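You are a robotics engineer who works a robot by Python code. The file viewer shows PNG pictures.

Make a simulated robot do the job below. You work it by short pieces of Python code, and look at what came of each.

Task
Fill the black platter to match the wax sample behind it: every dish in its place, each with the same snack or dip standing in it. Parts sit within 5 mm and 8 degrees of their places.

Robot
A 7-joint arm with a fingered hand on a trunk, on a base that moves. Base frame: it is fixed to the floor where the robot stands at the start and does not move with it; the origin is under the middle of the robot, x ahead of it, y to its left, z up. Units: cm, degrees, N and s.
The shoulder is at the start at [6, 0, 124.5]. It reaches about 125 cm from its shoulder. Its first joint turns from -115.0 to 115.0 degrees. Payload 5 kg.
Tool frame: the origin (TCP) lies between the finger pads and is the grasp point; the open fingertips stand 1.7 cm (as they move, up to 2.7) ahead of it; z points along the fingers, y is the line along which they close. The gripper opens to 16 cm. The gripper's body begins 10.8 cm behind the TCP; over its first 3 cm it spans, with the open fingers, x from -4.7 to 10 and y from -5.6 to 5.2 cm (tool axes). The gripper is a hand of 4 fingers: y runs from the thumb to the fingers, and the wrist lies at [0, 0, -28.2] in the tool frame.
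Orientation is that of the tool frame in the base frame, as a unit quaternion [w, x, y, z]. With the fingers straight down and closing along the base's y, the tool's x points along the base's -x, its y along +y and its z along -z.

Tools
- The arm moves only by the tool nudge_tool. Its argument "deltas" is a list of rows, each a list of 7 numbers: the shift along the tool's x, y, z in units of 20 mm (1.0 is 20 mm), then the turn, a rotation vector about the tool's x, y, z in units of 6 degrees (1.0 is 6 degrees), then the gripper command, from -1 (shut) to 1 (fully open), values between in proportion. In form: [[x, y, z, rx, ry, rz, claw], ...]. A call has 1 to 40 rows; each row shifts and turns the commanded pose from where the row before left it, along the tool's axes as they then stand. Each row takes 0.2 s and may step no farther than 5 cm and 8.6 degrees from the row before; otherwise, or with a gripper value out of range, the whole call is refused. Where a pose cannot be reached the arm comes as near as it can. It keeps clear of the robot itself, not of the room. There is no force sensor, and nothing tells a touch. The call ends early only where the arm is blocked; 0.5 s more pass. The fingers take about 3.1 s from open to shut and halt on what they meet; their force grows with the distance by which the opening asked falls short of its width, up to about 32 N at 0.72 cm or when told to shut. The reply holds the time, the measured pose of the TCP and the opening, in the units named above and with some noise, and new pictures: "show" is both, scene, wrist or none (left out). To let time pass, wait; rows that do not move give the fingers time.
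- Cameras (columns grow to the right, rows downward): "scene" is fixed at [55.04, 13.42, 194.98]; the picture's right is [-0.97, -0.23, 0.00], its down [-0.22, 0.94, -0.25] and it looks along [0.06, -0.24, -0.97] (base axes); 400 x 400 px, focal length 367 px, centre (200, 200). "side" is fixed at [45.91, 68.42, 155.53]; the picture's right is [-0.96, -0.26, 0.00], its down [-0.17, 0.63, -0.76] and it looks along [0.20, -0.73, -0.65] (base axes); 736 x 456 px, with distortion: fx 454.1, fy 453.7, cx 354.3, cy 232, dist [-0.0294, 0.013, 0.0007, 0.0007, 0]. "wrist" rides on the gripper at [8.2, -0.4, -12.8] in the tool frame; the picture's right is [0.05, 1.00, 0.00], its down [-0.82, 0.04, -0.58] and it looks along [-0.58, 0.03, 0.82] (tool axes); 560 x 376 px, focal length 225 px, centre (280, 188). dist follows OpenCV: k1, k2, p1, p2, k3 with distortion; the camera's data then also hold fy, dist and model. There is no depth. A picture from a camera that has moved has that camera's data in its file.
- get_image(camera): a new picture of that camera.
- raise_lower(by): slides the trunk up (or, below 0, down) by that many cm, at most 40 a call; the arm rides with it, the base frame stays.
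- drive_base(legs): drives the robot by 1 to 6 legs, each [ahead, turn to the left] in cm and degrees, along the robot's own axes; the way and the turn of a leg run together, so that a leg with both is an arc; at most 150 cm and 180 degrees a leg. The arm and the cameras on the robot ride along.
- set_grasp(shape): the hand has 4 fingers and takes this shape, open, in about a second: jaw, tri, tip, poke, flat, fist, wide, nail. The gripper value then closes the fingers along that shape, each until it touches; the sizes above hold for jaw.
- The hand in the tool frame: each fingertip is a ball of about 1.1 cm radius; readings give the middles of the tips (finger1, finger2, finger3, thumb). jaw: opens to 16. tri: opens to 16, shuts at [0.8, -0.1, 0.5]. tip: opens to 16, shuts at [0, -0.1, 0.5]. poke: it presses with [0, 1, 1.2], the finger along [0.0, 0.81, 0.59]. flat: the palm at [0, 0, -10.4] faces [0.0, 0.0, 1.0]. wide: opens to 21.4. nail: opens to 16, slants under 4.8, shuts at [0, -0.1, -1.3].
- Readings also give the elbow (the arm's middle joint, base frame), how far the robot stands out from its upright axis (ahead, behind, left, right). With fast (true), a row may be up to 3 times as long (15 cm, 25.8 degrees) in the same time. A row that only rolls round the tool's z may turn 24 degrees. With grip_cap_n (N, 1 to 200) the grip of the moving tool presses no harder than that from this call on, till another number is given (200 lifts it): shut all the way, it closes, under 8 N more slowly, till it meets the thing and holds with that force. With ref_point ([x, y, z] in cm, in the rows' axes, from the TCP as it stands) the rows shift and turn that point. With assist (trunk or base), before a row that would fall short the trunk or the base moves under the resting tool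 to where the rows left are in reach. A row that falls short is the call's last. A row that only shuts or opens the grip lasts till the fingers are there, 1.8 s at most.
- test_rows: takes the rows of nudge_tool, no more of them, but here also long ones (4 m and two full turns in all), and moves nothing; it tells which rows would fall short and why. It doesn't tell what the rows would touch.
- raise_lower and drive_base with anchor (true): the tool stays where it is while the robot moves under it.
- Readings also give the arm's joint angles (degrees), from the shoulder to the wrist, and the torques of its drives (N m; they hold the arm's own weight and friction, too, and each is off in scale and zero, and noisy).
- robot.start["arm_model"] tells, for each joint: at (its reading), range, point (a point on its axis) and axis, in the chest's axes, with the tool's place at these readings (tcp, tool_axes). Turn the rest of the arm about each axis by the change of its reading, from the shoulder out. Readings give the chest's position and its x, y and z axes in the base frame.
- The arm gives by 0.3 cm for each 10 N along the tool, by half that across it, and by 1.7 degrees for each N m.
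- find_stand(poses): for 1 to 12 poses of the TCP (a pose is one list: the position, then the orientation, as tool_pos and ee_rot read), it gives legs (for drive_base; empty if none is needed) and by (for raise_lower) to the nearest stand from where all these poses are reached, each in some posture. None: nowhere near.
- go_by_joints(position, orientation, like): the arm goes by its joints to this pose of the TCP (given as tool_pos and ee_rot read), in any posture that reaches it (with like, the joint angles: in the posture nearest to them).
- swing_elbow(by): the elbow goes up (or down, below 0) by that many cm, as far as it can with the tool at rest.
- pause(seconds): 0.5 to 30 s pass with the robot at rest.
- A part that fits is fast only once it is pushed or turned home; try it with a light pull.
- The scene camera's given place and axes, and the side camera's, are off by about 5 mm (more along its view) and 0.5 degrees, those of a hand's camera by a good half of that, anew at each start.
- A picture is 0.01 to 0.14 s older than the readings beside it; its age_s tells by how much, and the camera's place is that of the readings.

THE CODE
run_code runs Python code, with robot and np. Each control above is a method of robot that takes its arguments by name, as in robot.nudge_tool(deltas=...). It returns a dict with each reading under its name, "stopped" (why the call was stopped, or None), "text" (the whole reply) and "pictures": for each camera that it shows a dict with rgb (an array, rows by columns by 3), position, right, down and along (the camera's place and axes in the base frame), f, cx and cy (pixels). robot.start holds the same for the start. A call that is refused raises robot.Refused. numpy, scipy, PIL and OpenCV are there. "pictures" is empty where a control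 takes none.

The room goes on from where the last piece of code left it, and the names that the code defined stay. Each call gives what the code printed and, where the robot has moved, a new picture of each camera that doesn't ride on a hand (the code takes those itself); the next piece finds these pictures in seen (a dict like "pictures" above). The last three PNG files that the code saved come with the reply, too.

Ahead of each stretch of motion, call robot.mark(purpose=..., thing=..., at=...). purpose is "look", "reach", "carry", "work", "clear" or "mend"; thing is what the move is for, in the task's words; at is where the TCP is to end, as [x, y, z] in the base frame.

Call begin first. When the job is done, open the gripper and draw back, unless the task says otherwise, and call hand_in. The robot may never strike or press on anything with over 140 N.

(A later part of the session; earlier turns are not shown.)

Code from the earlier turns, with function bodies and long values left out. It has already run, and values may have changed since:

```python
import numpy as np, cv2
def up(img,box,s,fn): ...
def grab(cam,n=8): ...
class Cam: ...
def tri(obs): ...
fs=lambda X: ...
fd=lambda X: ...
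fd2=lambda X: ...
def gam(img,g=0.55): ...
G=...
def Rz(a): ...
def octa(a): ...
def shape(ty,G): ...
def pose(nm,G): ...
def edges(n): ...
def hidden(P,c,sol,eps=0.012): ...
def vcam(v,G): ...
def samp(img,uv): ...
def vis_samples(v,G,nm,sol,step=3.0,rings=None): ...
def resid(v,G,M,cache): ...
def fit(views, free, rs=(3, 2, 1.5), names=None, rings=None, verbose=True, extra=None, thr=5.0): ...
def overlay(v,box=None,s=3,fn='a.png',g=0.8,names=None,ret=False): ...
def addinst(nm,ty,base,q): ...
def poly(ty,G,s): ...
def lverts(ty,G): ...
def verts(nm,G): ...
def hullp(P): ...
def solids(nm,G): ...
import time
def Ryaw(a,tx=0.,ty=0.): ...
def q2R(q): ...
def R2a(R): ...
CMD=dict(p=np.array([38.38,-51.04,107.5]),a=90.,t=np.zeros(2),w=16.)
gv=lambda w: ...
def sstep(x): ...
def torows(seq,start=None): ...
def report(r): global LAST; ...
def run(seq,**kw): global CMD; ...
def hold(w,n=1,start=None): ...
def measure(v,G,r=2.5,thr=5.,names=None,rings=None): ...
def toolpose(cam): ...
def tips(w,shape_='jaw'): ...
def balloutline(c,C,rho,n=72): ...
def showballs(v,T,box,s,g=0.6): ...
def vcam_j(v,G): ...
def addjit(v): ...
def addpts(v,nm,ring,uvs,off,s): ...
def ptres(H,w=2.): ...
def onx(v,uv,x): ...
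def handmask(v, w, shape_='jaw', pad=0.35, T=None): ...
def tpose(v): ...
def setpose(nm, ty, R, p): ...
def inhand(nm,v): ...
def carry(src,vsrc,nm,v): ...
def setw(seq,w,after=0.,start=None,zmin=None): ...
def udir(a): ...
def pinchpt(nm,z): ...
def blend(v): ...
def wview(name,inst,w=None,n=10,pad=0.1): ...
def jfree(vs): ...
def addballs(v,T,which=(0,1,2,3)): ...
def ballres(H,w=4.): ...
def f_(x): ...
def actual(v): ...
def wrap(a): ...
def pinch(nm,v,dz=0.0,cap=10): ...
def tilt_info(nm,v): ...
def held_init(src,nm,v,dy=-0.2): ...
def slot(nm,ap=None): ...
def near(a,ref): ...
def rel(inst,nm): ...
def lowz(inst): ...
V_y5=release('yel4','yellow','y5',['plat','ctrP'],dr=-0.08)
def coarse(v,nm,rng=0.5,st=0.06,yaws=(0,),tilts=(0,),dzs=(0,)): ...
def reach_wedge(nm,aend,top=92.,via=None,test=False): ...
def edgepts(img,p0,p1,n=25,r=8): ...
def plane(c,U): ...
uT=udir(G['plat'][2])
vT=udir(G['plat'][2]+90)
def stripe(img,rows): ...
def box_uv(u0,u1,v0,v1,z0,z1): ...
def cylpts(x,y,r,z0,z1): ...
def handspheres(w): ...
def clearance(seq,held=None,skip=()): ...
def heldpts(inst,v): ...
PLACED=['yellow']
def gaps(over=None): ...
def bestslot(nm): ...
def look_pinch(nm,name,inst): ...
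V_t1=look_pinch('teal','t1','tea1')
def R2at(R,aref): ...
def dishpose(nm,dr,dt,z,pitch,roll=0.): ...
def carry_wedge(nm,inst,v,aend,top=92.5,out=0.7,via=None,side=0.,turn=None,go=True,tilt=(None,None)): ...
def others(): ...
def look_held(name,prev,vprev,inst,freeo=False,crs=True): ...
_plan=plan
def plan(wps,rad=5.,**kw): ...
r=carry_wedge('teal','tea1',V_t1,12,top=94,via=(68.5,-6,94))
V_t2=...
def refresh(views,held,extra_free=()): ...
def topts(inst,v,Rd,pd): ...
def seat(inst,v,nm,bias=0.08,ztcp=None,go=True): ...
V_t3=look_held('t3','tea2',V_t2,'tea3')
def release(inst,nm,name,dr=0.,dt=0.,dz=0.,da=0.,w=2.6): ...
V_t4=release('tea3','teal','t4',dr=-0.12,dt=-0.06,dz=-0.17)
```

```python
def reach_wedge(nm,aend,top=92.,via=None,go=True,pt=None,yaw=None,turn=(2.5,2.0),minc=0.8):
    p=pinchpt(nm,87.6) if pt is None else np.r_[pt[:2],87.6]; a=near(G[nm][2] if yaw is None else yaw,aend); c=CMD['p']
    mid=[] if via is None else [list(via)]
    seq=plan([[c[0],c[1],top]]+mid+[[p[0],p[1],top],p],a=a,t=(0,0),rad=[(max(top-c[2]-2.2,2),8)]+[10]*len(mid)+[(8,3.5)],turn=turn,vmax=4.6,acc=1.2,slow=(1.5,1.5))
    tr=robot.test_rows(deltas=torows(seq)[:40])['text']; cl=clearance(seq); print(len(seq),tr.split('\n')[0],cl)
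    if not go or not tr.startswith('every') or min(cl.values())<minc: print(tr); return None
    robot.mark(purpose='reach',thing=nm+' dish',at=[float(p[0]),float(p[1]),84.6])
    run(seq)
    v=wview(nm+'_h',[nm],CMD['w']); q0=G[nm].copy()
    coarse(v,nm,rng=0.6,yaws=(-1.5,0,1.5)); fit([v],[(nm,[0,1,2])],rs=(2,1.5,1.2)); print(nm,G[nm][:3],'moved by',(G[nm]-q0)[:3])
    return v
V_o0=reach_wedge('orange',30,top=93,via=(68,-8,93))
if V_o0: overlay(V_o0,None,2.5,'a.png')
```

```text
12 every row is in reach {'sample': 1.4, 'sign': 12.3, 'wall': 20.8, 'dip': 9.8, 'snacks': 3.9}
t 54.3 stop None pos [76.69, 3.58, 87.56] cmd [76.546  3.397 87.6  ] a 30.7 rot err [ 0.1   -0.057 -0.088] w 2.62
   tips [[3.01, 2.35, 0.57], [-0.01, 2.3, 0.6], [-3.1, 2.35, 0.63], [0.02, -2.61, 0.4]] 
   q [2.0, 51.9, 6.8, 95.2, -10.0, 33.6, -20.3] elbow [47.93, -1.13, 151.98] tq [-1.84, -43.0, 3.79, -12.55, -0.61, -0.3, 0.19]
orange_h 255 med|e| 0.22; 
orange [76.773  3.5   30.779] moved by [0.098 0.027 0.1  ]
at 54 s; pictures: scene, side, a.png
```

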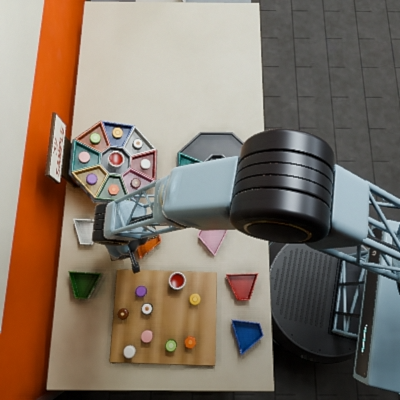

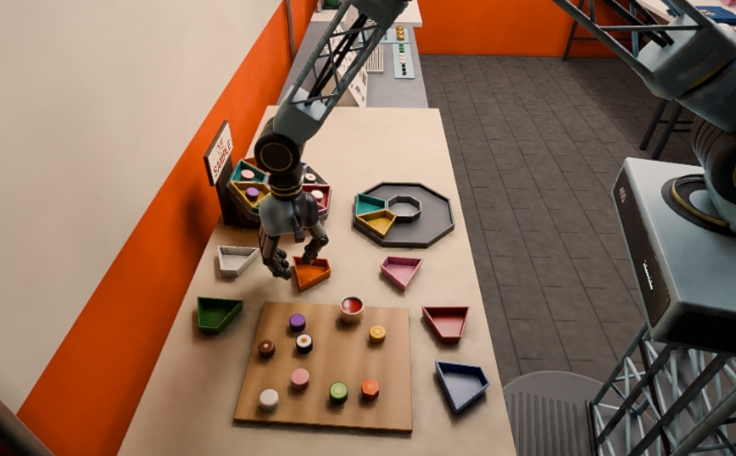

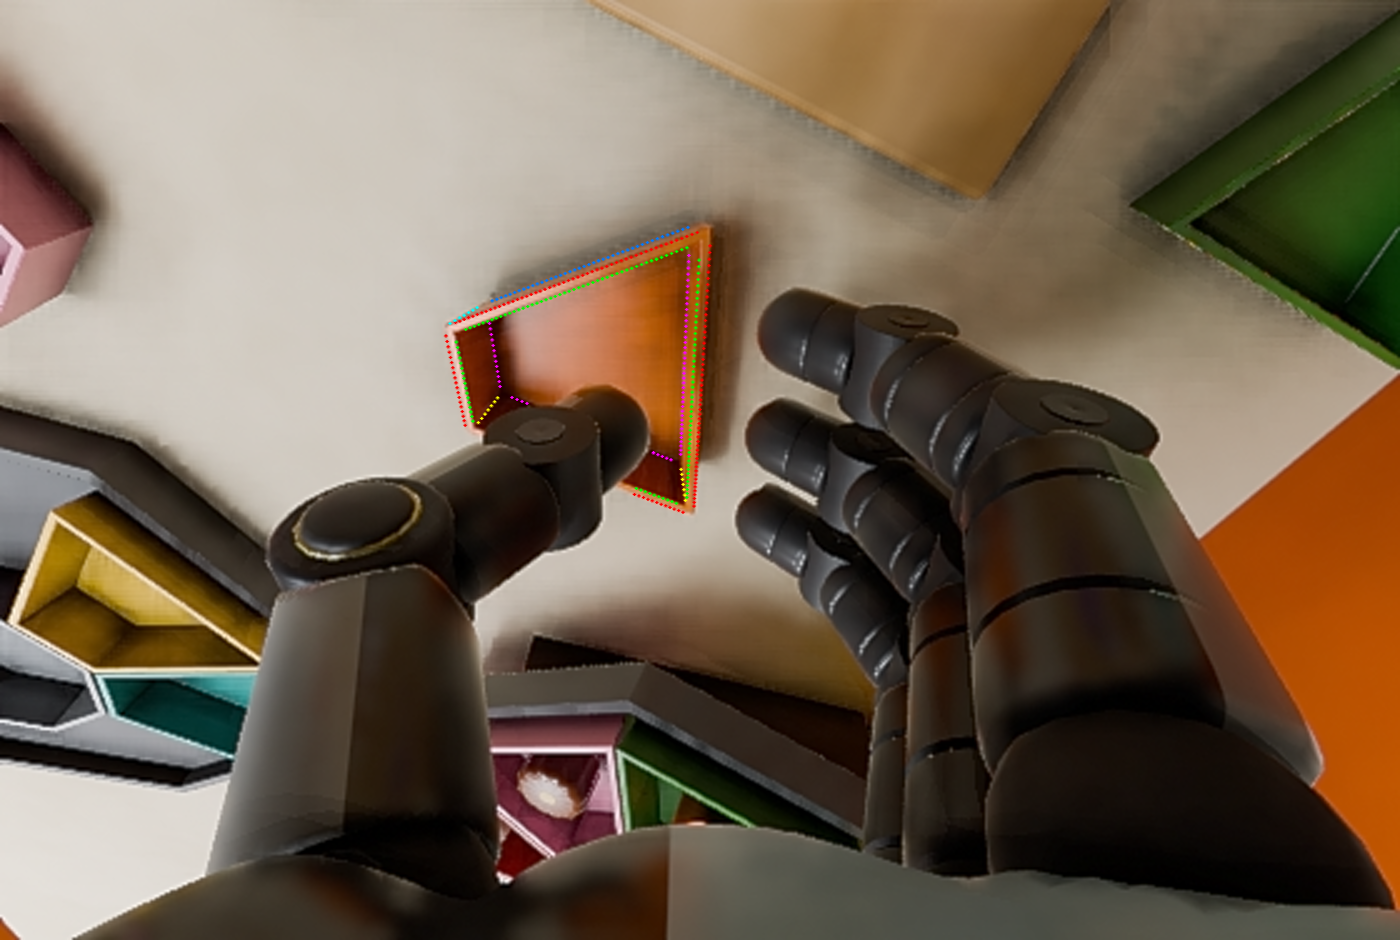

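```python
def pinchpt(nm,z): return np.r_[G[nm][:2],z]-0.05*udir(G[nm][2])
def okhold(inst,v):
    Rh,ph=inhand(inst,v); top=ph+Rh@np.array([0,0,G['dd'][1]])
    return abs(top[0])<0.5 and abs(top[1]+0.1)<0.35 and -0.45<top[2]<0.2 and abs(G[inst][4])<3 and abs(G[inst][5])<4
pinch('orange',V_o0,dz=0.04); time.sleep(0.3)
V_o1=look_pinch('orange','o1','ora1'); overlay(V_o1,(130,40,450,280),3,'b.png')
if okhold('ora1',V_o1):
    r=carry_wedge('orange','ora1',V_o1,-32,top=93.5,via=(66.5,-9,93.5))
    if r:
        V_o2=look_held('o2','ora1',V_o1,'ora2'); refresh([V_t4,V_o2],['ora2']); rel('ora2','orange'); overlay(V_o2,None,2.8,'a.png')
```

```text
actual [76.684  3.52  87.575] 30.94291408567579 target [76.73   3.474 84.604] 30.778600089400765
t 57.2 stop None pos [76.63, 3.36, 84.52] cmd [76.591  3.351 84.629] a 30.5 rot err [ 0.1   -0.057 -0.252] w 0.0
   tips [[3.05, 0.73, 0.75], [-0.02, 0.86, 0.55], [-3.0, 0.99, 0.68], [0.04, -1.32, 0.44]] 
   q [1.8, 54.6, 6.4, 94.5, -10.3, 31.5, -20.1] elbow [49.14, -0.82, 149.86] tq [-2.96, -44.02, 4.25, -10.52, -0.56, -0.19, 0.3]
o1 241 med|e| 0.14; 
ora1 [76.597  3.408 31.783 82.151  0.817 -0.432] wall top in hand [ 0.053  0.028 -0.135] yaw in hand 0.88
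aim orange [ 0.026 -0.179] {'blue-orange': 0.17, 'orange-rim': 0.18, 'orange-ctr': 0.33, 'orange-teal': 0.17} least gap 0.07
18 every row is in reach {'sample': 5.1, 'sign': 12.8, 'wall': 21.3, 'dip': 7.8, 'snacks': 3.6}
t 61.2 stop None pos [68.69, -32.33, 87.05] cmd [ 68.715 -32.292  87.218] a -33.2 rot err [-0.054  0.101 -0.044] w 0.0
   tips [[3.05, 0.73, 0.75], [-0.02, 0.86, 0.55], [-3.0, 0.99, 0.68], [0.04, -1.32, 0.44]] 
   q [23.2, 52.2, -5.6, 95.2, 8.2, 32.8, -0.4] elbow [44.4, -17.2, 151.52] tq [-3.29, -44.55, 0.91, -11.04, -0.51, -0.28, 0.28]
o2 1289 med|e| 0.18; 
ora2 [ 68.868 -32.432 -32.19   84.605   0.518  -2.206] wall top in hand [ 0.058  0.048 -0.134] yaw in hand 0.96
jit [-0.015  0.016  0.047  0.046  0.033 -0.048]
t4 1253 med|e| 0.15; o2 1290 med|e| 0.17; 
shifts {'tealP': [-0.0, 0.02, 0.06]}
ora2 vs slot: radial +0.88 tangential -0.30 yaw +0.19 z/tilt [84.61   0.533 -2.218]
at 61 s; pictures: scene, side, b.png, a.png
```

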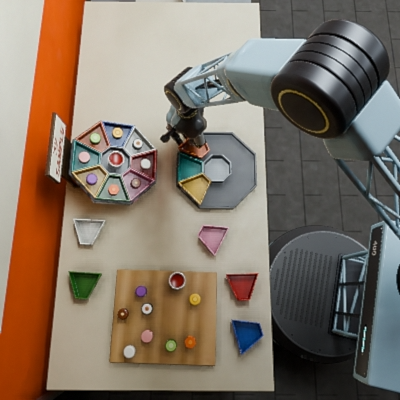

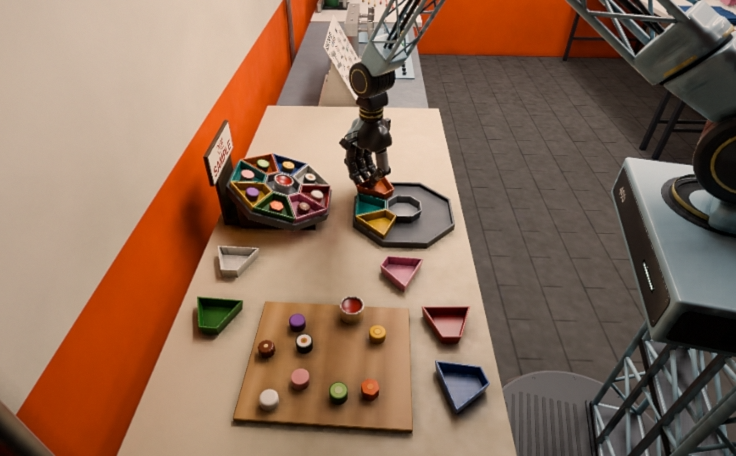

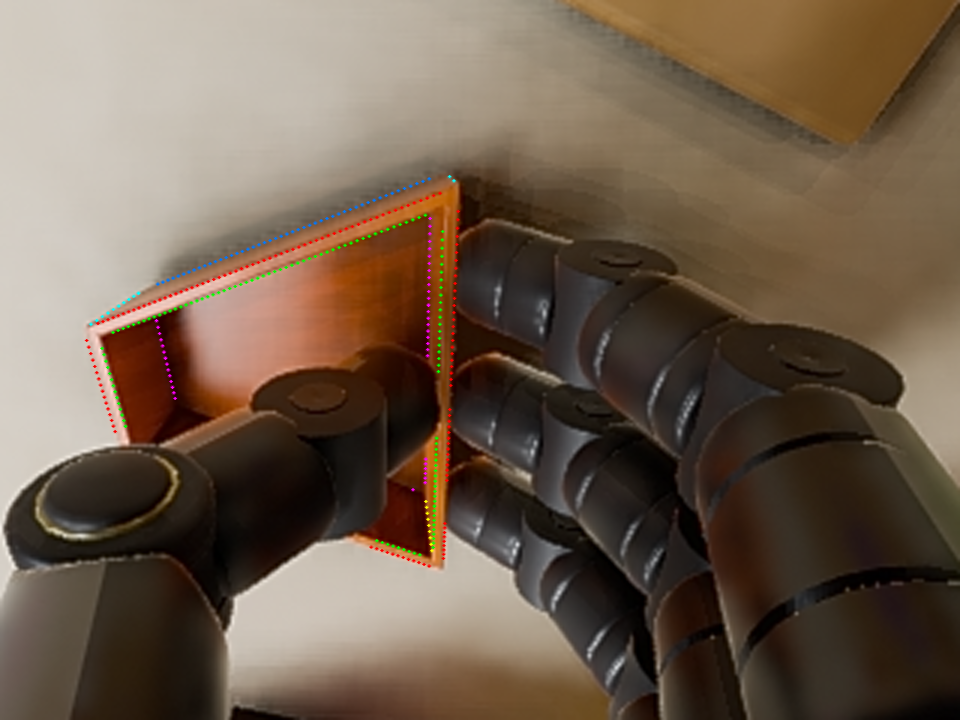

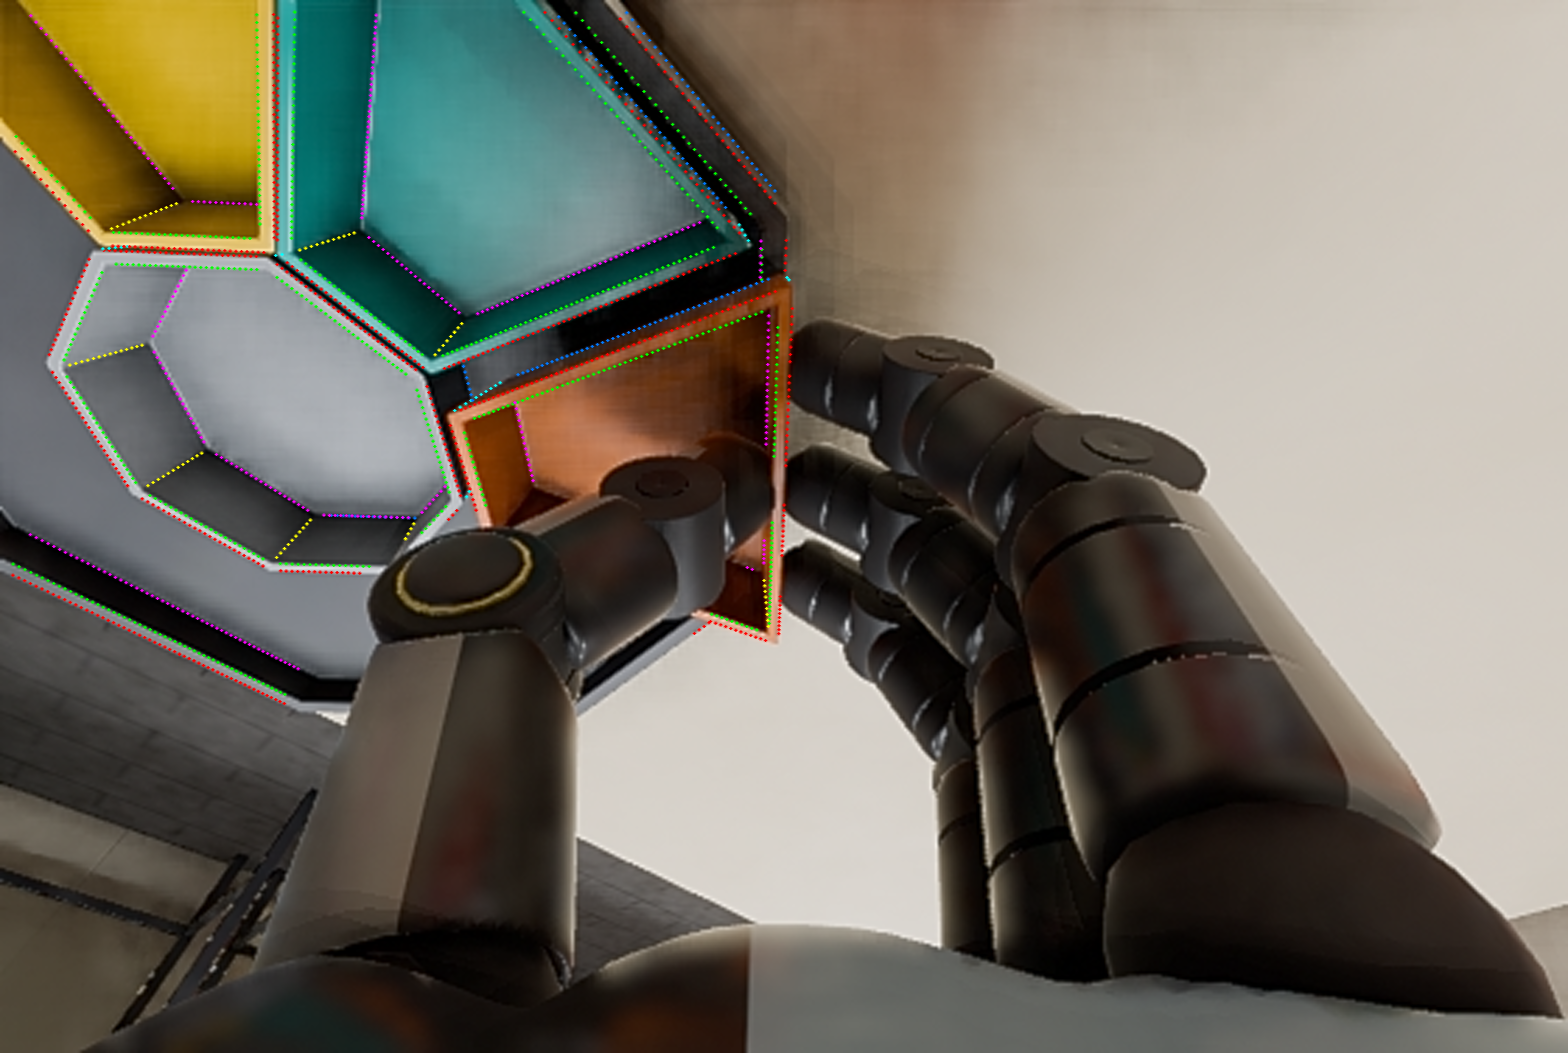

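```python
def seat(inst,v,nm,bias=0.13,go=True,tb=0.):
    aim=bestslot(nm); zf=G['zt'][0]+G['pd'][3]; zr=G['zt'][0]+G['pd'][2]
    Rh,ph=inhand(inst,v); top=(ph+Rh@np.array([0,0,G['dd'][1]]))[2]; ztip=np.mean([f[2] for f in LAST['fingertips'][:3]])
    zo=max(zr+1.15+ztip-top-G['dd'][1],zf+0.1); pitch=-min(np.degrees((zo-zf-0.03)/7.3),4.)
    if abs(pitch-G[inst][5])<0.8 : pitch=G[inst][5]; zo=max(zo,zf-np.radians(pitch)*7.3+0.03)
    Rd,pd=dishpose(nm,aim[0]+bias,aim[1]+tb,zo,pitch,0. if abs(G[inst][4])>0.6 else G[inst][4])
    p,a,t,pn=topts(inst,v,Rd,pd)
    e=tpose(v)[1]-CMD['p']; p=p+0.6*e+[0,0,-0.02]   # the arm's offset from a long move fades in a short slow one
    h=max(0,zr+0.2-zo); h=min(h,CMD['p'][2]-p[2])
    print('outer gap %.2f pitch %.1f tcp'%(zo-zf,pitch),pn,'move',p-CMD['p'],a,t,'e',e)
    if go: return run(plan([p+[0,0,h],p],a=a,t=t,rad=0.3,vmax=0.4,turn=(0,h*0.7)))
seat('ora2',V_o2,'orange')
V_o3=look_held('o3','ora2',V_o2,'ora3'); rel('ora3','orange'); print(lowz('ora3'),{k:round(float(x),2) for k,x in gaps({'orange':G['ora3'][:3]}).items()})
```

```text
aim orange [ 0.022 -0.158] {'blue-orange': 0.18, 'orange-rim': 0.19, 'orange-ctr': 0.33, 'orange-teal': 0.17} least gap 0.05
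outer gap 0.53 pitch -3.9 tcp [ 68.104 -31.87   85.788] move [-0.608  0.472 -1.354] -33.42593161302625 [-1.73   0.033] e [-0.009 -0.124 -0.241]
t 62.5 stop None pos [68.24, -31.9, 85.64] cmd [ 68.108 -31.821  85.864] a -33.4 rot err [ 0.194 -0.075 -0.246] w 0.0
   tips [[3.05, 0.73, 0.75], [-0.02, 0.86, 0.55], [-3.0, 0.99, 0.68], [0.04, -1.32, 0.44]] 
   q [23.2, 52.5, -5.3, 97.4, 8.4, 29.0, -0.6] elbow [44.49, -17.23, 151.4] tq [-2.7, -42.75, 0.85, -10.95, -0.53, -0.18, 0.33]
o3 1345 med|e| 0.15; 
ora3 [ 68.318 -32.005 -32.125  83.255   0.117  -2.978] wall top in hand [ 0.045  0.045 -0.1  ] yaw in hand 0.96
jit [-0.053  0.068 -0.016  0.046 -0.038  0.056]
ora3 vs slot: radial +0.19 tangential -0.24 yaw +0.22 z/tilt [83.255  0.117 -2.978]
82.87008163974376 {'yellow-rim': 0.33, 'yellow-ctr': 0.09, 'teal-rim': 0.31, 'teal-ctr': 0.18, 'teal-yellow': 0.05, 'orange-rim': 0.0, 'orange-ctr': 0.49, 'orange-teal': 0.3}
at 63 s; pictures: scene, side
```

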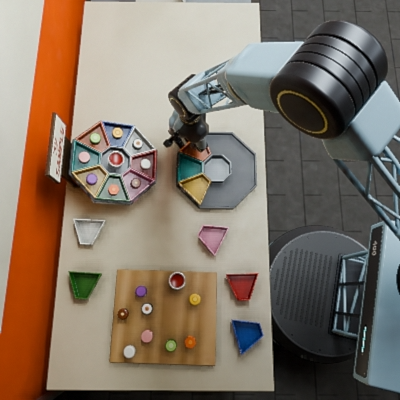

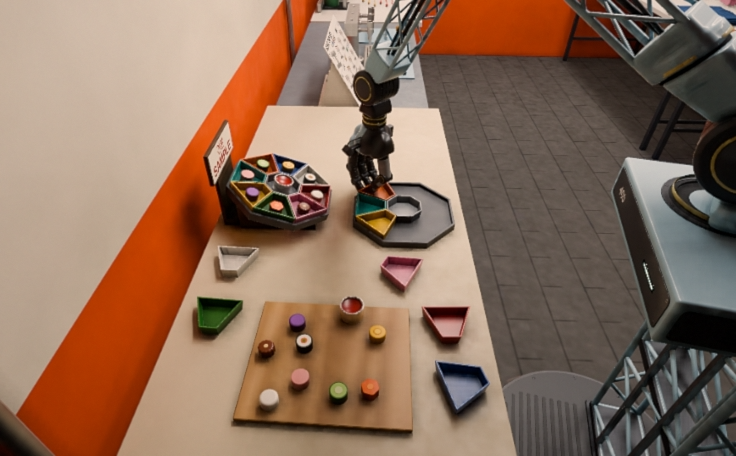

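```python
V_o4=release('ora3','orange','o4',dr=-0.03,dt=0.12)
overlay(V_o4,None,2.5,'a.png')
```

```text
t 63.0 stop None pos [68.19, -31.82, 85.72] cmd [ 68.147 -31.703  85.864] a -33.4 rot err [ 0.194 -0.077 -0.145] w 0.0
   tips [[3.05, 0.73, 0.75], [-0.02, 0.86, 0.55], [-2.97, 0.88, 0.64], [0.04, -1.32, 0.44]] 
   q [23.1, 52.4, -5.3, 97.5, 8.4, 29.0, -0.5] elbow [44.74, -16.86, 151.51] tq [-3.12, -42.32, -0.06, -10.53, -0.69, -0.02, 0.33]
t 64.4 stop None pos [68.15, -31.8, 85.74] cmd [ 68.147 -31.703  85.864] a -33.4 rot err [ 0.294 -0.022 -0.144] w 2.61
   tips [[3.03, 2.34, 0.62], [-0.04, 2.31, 0.68], [-3.04, 2.36, 0.59], [-0.08, -2.6, 0.37]] 
   q [23.1, 52.4, -5.3, 97.5, 8.4, 29.0, -0.5] elbow [44.74, -16.86, 151.51] tq [-2.61, -42.91, 0.49, -12.65, -0.5, -0.28, 0.34]
o4 1401 med|e| 0.18; 
o4 1397 med|e| 0.18; 
shifts {}
orangeP vs slot: radial +0.00 tangential -0.15 yaw +0.32 z/tilt [0. 0. 0.]
free fit z/tilt [82.819 -0.206  0.56 ] floor 82.89290740767206
{'yellow-rim': 0.32, 'yellow-ctr': 0.09, 'teal-rim': 0.29, 'teal-ctr': 0.18, 'teal-yellow': 0.04, 'orange-rim': 0.18, 'orange-ctr': 0.31, 'orange-teal': 0.14} ctr [-0.177  0.024 89.966]
at 64 s; pictures: scene, side, a.png
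```

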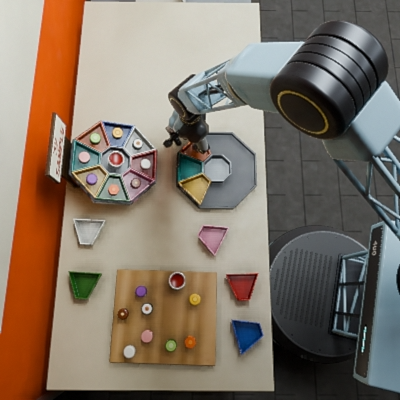

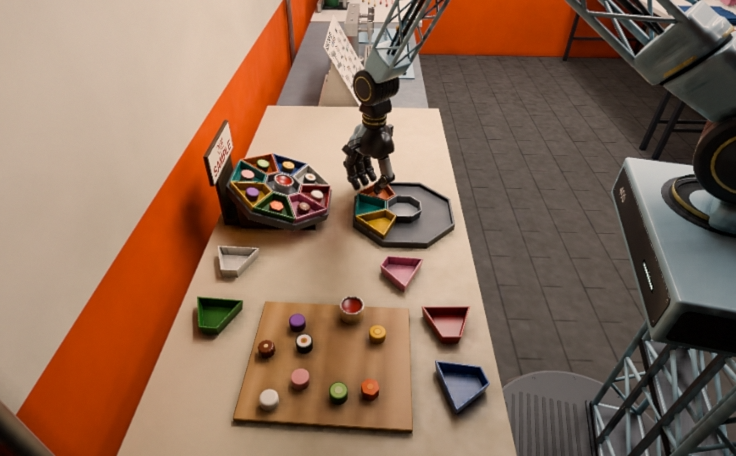

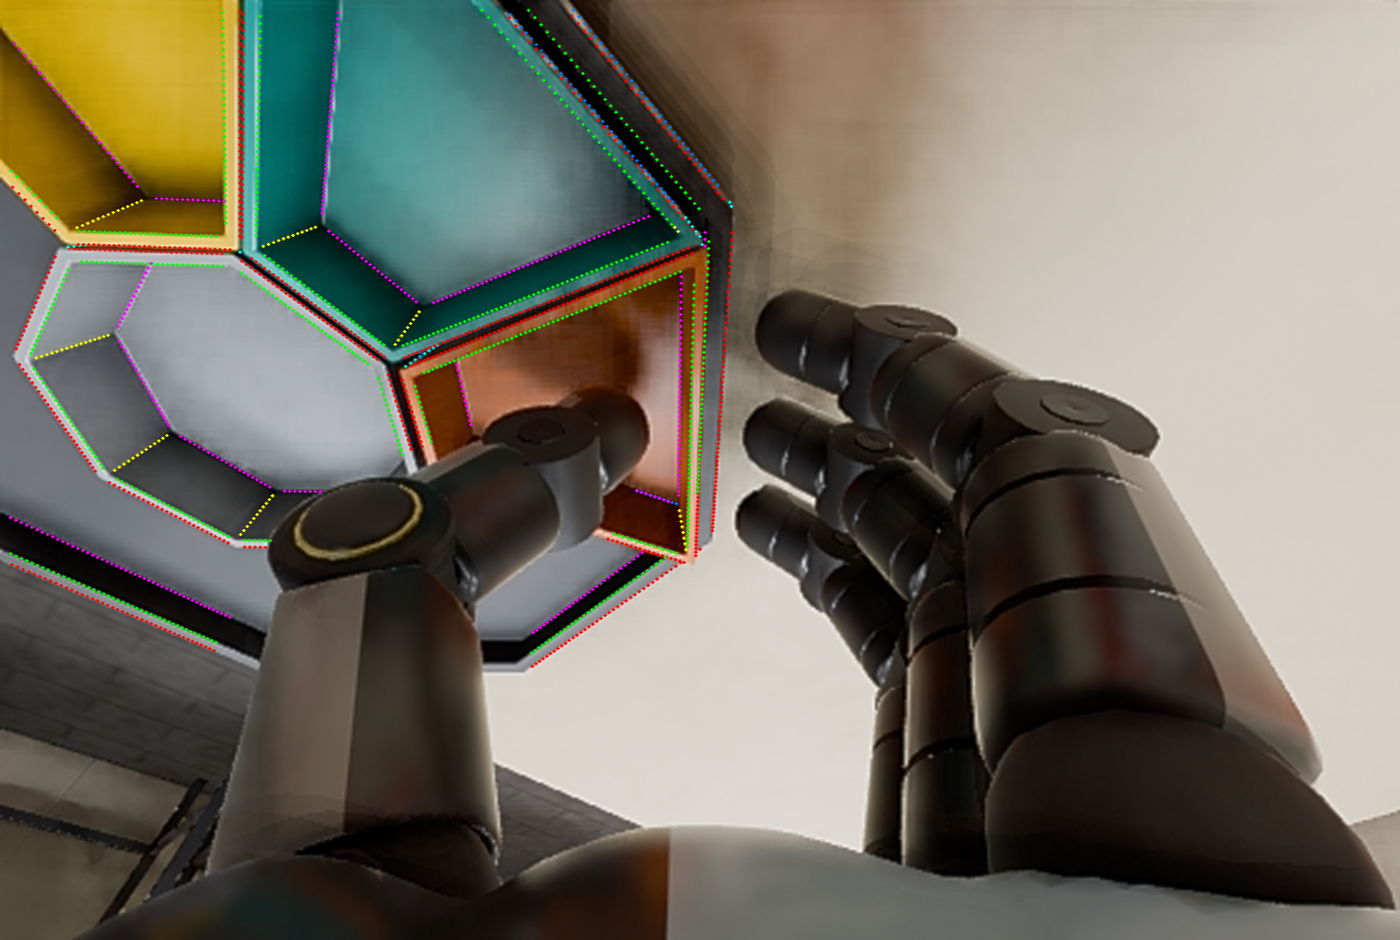

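```python
def sidept(nm,z):
    w,D,k=G['wd']; l=np.array([-D,w-k*D,0])+4.35*udir(22.5)-0.05*udir(112.5); return np.r_[G[nm][:2],z]+Rz(G[nm][2])@l
pw=sidept('white',84.6); print(pw,pw@uT,pw@vT)
for top,via in((97,None),(95,(72,-10,95)),(96,(74,-12,96))):
    reach_wedge('white',33,top=top,via=via,pt=pw,yaw=G['white'][2]+112.5,go=False)
```

```text
[95.06   3.911 84.6  ] 93.60710171135275 -17.01178736988351
17 every row is in reach {'sample': 1.5, 'sign': 1.4, 'wall': 2.6, 'dip': 21.3, 'snacks': 9.2}
every row is in reach
fingertips at the last pose, as now bent (base frame): [[95.3, 7.7, 86.9], [97.0, 5.2, 86.9], [98.6, 2.6, 86.9], [92.9, 2.5, 87.1]]
17 every row is in reach {'sample': 0.9, 'sign': 2.6, 'wall': 2.6, 'dip': 16.6, 'snacks': 8.7}
every row is in reach
fingertips at the last pose, as now bent (base frame): [[95.3, 7.6, 86.9], [97.0, 5.1, 86.9], [98.6, 2.6, 86.9], [92.9, 2.4, 87.1]]
17 every row is in reach {'sample': 1.3, 'sign': 2.1, 'wall': 2.6, 'dip': 18.2, 'snacks': 8.9}
every row is in reach
fingertips at the last pose, as now bent (base frame): [[95.3, 7.6, 86.9], [97.0, 5.1, 86.9], [98.6, 2.6, 86.9], [92.9, 2.4, 87.1]]
at 64 s; pictures: scene, side
```

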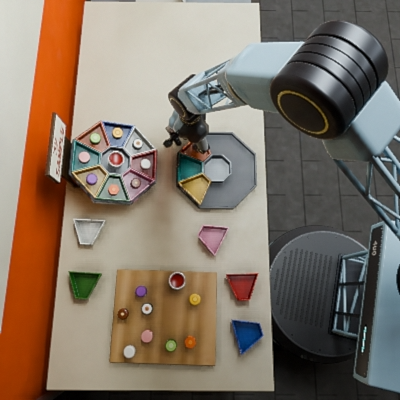

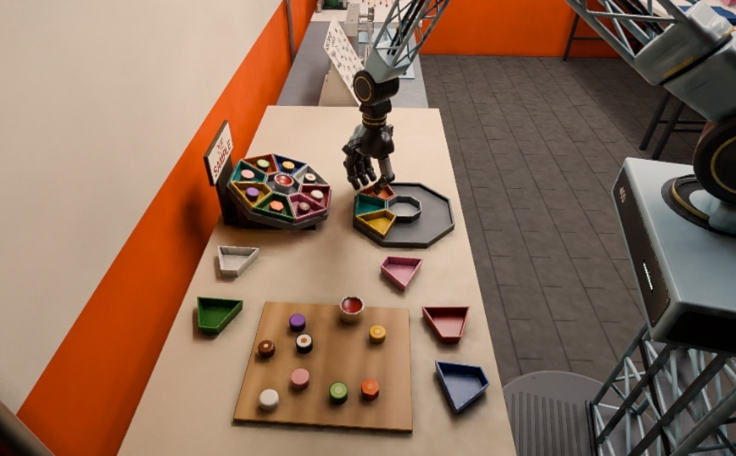

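```python
V_h0=reach_wedge('white',33,top=95,via=(71,-1,95),pt=pw,yaw=G['white'][2]+112.5,minc=2.0)
if V_h0: overlay(V_h0,None,2.5,'a.png')
```

```text
18 every row is in reach {'sample': 3.2, 'sign': 3.5, 'wall': 2.6, 'dip': 11.0, 'snacks': 8.2}
t 68.5 stop None pos [95.17, 3.97, 87.37] cmd [95.06   3.911 87.6  ] a 33.2 rot err [0.    0.    0.195] w 2.64
   tips [[3.03, 2.34, 0.62], [-0.04, 2.31, 0.68], [-3.04, 2.36, 0.59], [-0.08, -2.6, 0.37]] 
   q [0.8, 70.3, 7.9, 53.3, -8.9, 57.0, -26.4] elbow [54.09, -0.12, 137.14] tq [-0.75, -51.79, 4.17, -16.56, -0.58, -0.21, 0.15]
white_h 269 med|e| 0.21; 
white [ 92.328  -0.341 -79.579] moved by [-0.034 -0.102 -0.3  ]
at 69 s; pictures: scene, side, a.png
```

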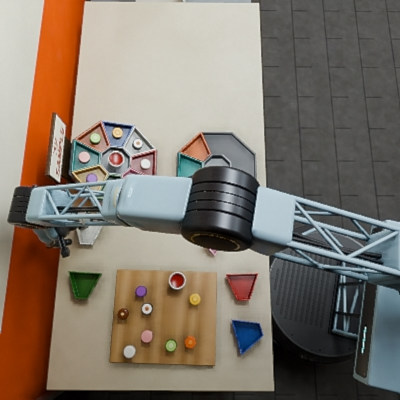

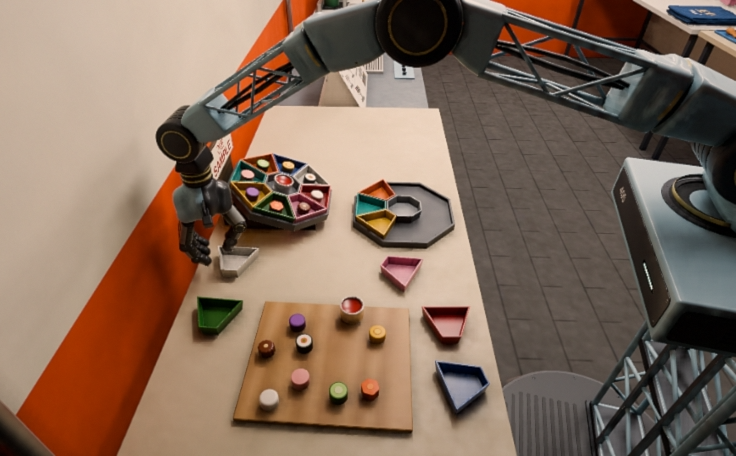

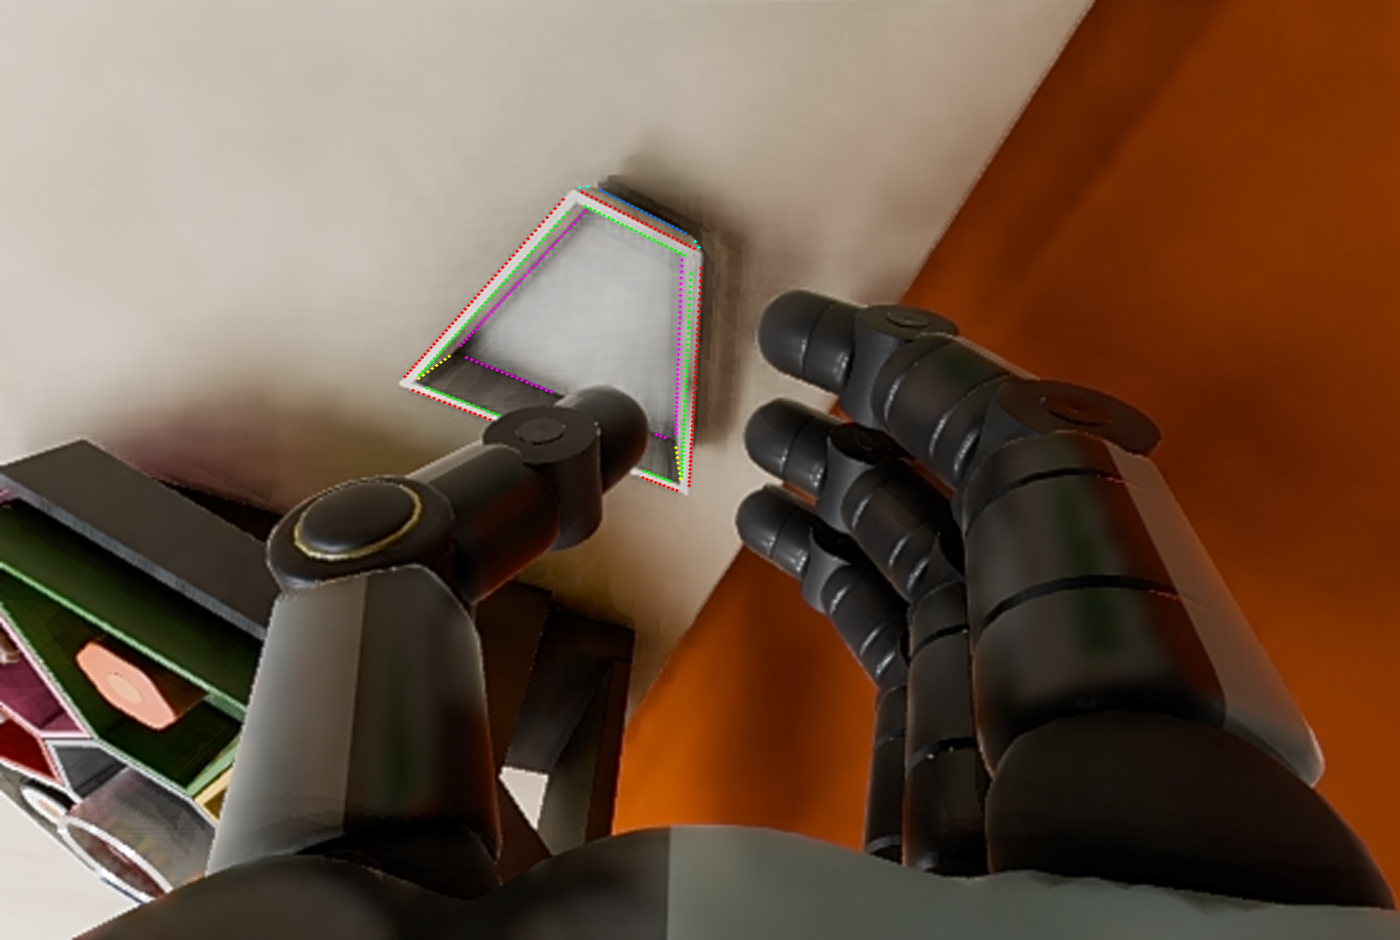

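```python
pt,a=actual(V_h0); tgt=sidept('white',G['zt'][0]+G['dd'][1]+0.04); print(pt,tgt,a,G['white'][2]+112.5)
seq=plan([CMD['p']+tgt-pt],a=CMD['a']+wrap(G['white'][2]+112.5-a),vmax=1.3,slow=(0.8,0.6)); print(clearance(seq))
seq+=hold(0,1,seq[-1]); run(seq,grip_cap_n=10); time.sleep(0.3)
V_h1=wview('h1',[],0.3); held_init('white','whi1',V_h1,0); V_h1['inst']=['whi1']
coarse(V_h1,'whi1',rng=0.48,yaws=(-2,-1,0,1,2),dzs=(-0.1,0.1)); fit([V_h1],[('whi1',range(6))],rs=(2,1.5,1.2))
def side_info(inst,v):
    w,D,k=G['wd']; l=np.array([-D,w-k*D,G['dd'][1]])+4.35*udir(22.5); Rh,ph=inhand(inst,v); print(inst,G[inst],'side top in hand',ph+Rh@l,'yaw in hand',wrap(G[inst][2]+112.5-actual(v)[1]))
side_info('whi1',V_h1)
overlay(V_h1,(130,40,450,280),4,'a.png')
```

```text
[95.17   3.963 87.467] [95.047  3.795 84.604] 33.17446733644109 32.92073921127897
{'sample': 3.0, 'sign': 3.5, 'wall': 2.6, 'dip': 22.5, 'snacks': 8.4}
t 71.5 stop None pos [95.07, 3.57, 84.58] cmd [94.937  3.743 84.737] a 33.0 rot err [ 0.     0.    -0.059] w 0.11
   tips [[2.99, 0.82, 0.6], [-0.01, 1.04, 0.53], [-2.97, 1.23, 0.62], [-0.08, -1.23, 0.38]] 
   q [1.0, 72.4, 7.7, 52.8, -9.0, 55.3, -26.6] elbow [54.99, -0.13, 135.44] tq [-1.97, -52.31, 3.85, -15.5, -0.54, -0.35, 0.32]
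h1 266 med|e| 0.17; 
whi1 [ 92.505  -0.398 -76.742  82.086  -0.016   0.966] side top in hand [ 0.238  0.115 -0.132] yaw in hand 2.638189542060559
at 71 s; pictures: scene, side, a.png
```

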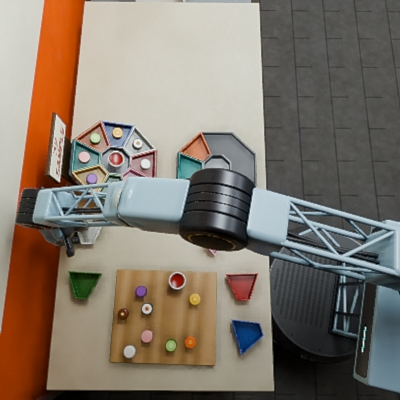

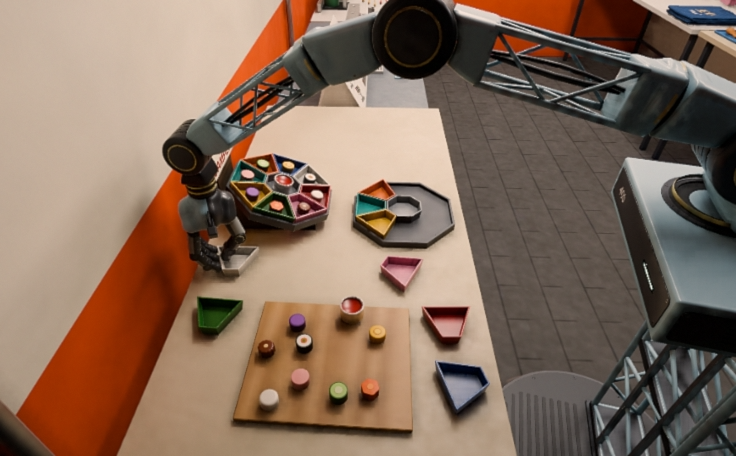

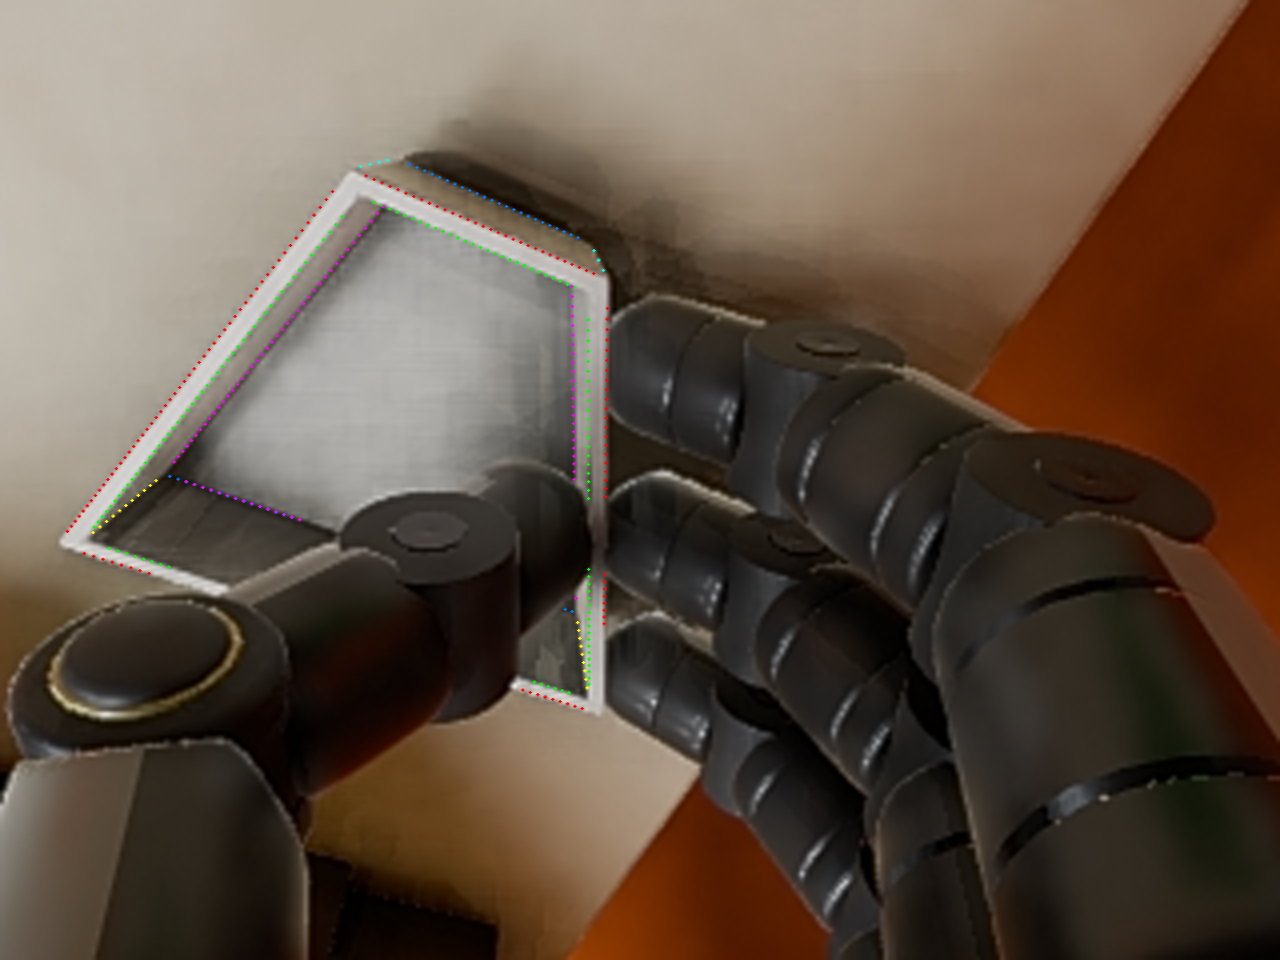

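```python
r=carry_wedge('white','whi1',V_h1,-10,top=94.5,via=(69,-1,94.5),out=0.6)
if r:
    V_h2=wview('h2',[],0.3); carry('whi1',V_h1,'whi2',V_h2); V_h2['inst']=['whi2']+others()
    overlay(V_h2,None,2.5,'b.png')
    fit([V_h2],[('whi2',range(6))]+jfree([V_h2]),rs=(4,3,2,1.5)); refresh([V_o4,V_h2],['whi2']); side_info('whi2',V_h2); rel('whi2','white'); print(verts('whi2',G)[8:12,2],G['j_h2']); overlay(V_h2,None,2.8,'a.png')
```

```text
aim white [ 0.074 -0.158] {'red-white': 0.18, 'white-rim': 0.14, 'white-ctr': 0.15, 'white-blue': 0.18} least gap 0.04
23 every row is in reach {'sample': 3.2, 'sign': 3.5, 'wall': 3.3, 'dip': 7.9, 'snacks': 7.5}
t 76.6 stop None pos [55.51, -35.3, 87.06] cmd [ 55.654 -35.024  87.281] a -12.5 rot err [-0.018 -0.161  0.109] w 0.0
   tips [[2.94, 0.93, 0.54], [-0.01, 1.04, 0.53], [-2.98, 1.06, 0.56], [-0.08, -1.23, 0.38]] 
   q [34.8, 45.8, -0.8, 111.4, 1.2, 22.6, -23.8] elbow [37.93, -22.26, 156.2] tq [-2.75, -38.58, 1.7, -8.81, -0.53, -0.19, 0.28]
h2 929 med|e| 0.18; 
o4 1388 med|e| 0.17; h2 921 med|e| 0.17; 
shifts {}
whi2 [  50.944  -36.307 -122.87    84.452    3.662    1.805] side top in hand [ 0.234  0.137 -0.157] yaw in hand 2.1944652428497022
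whi2 vs slot: radial +0.99 tangential -0.01 yaw -0.53 z/tilt [84.452  3.662  1.805]
[84.17  84.751 84.786 84.579] [-0.028  0.035 -0.044  0.03  -0.042 -0.087]
at 77 s; pictures: scene, side, b.png, a.png
```

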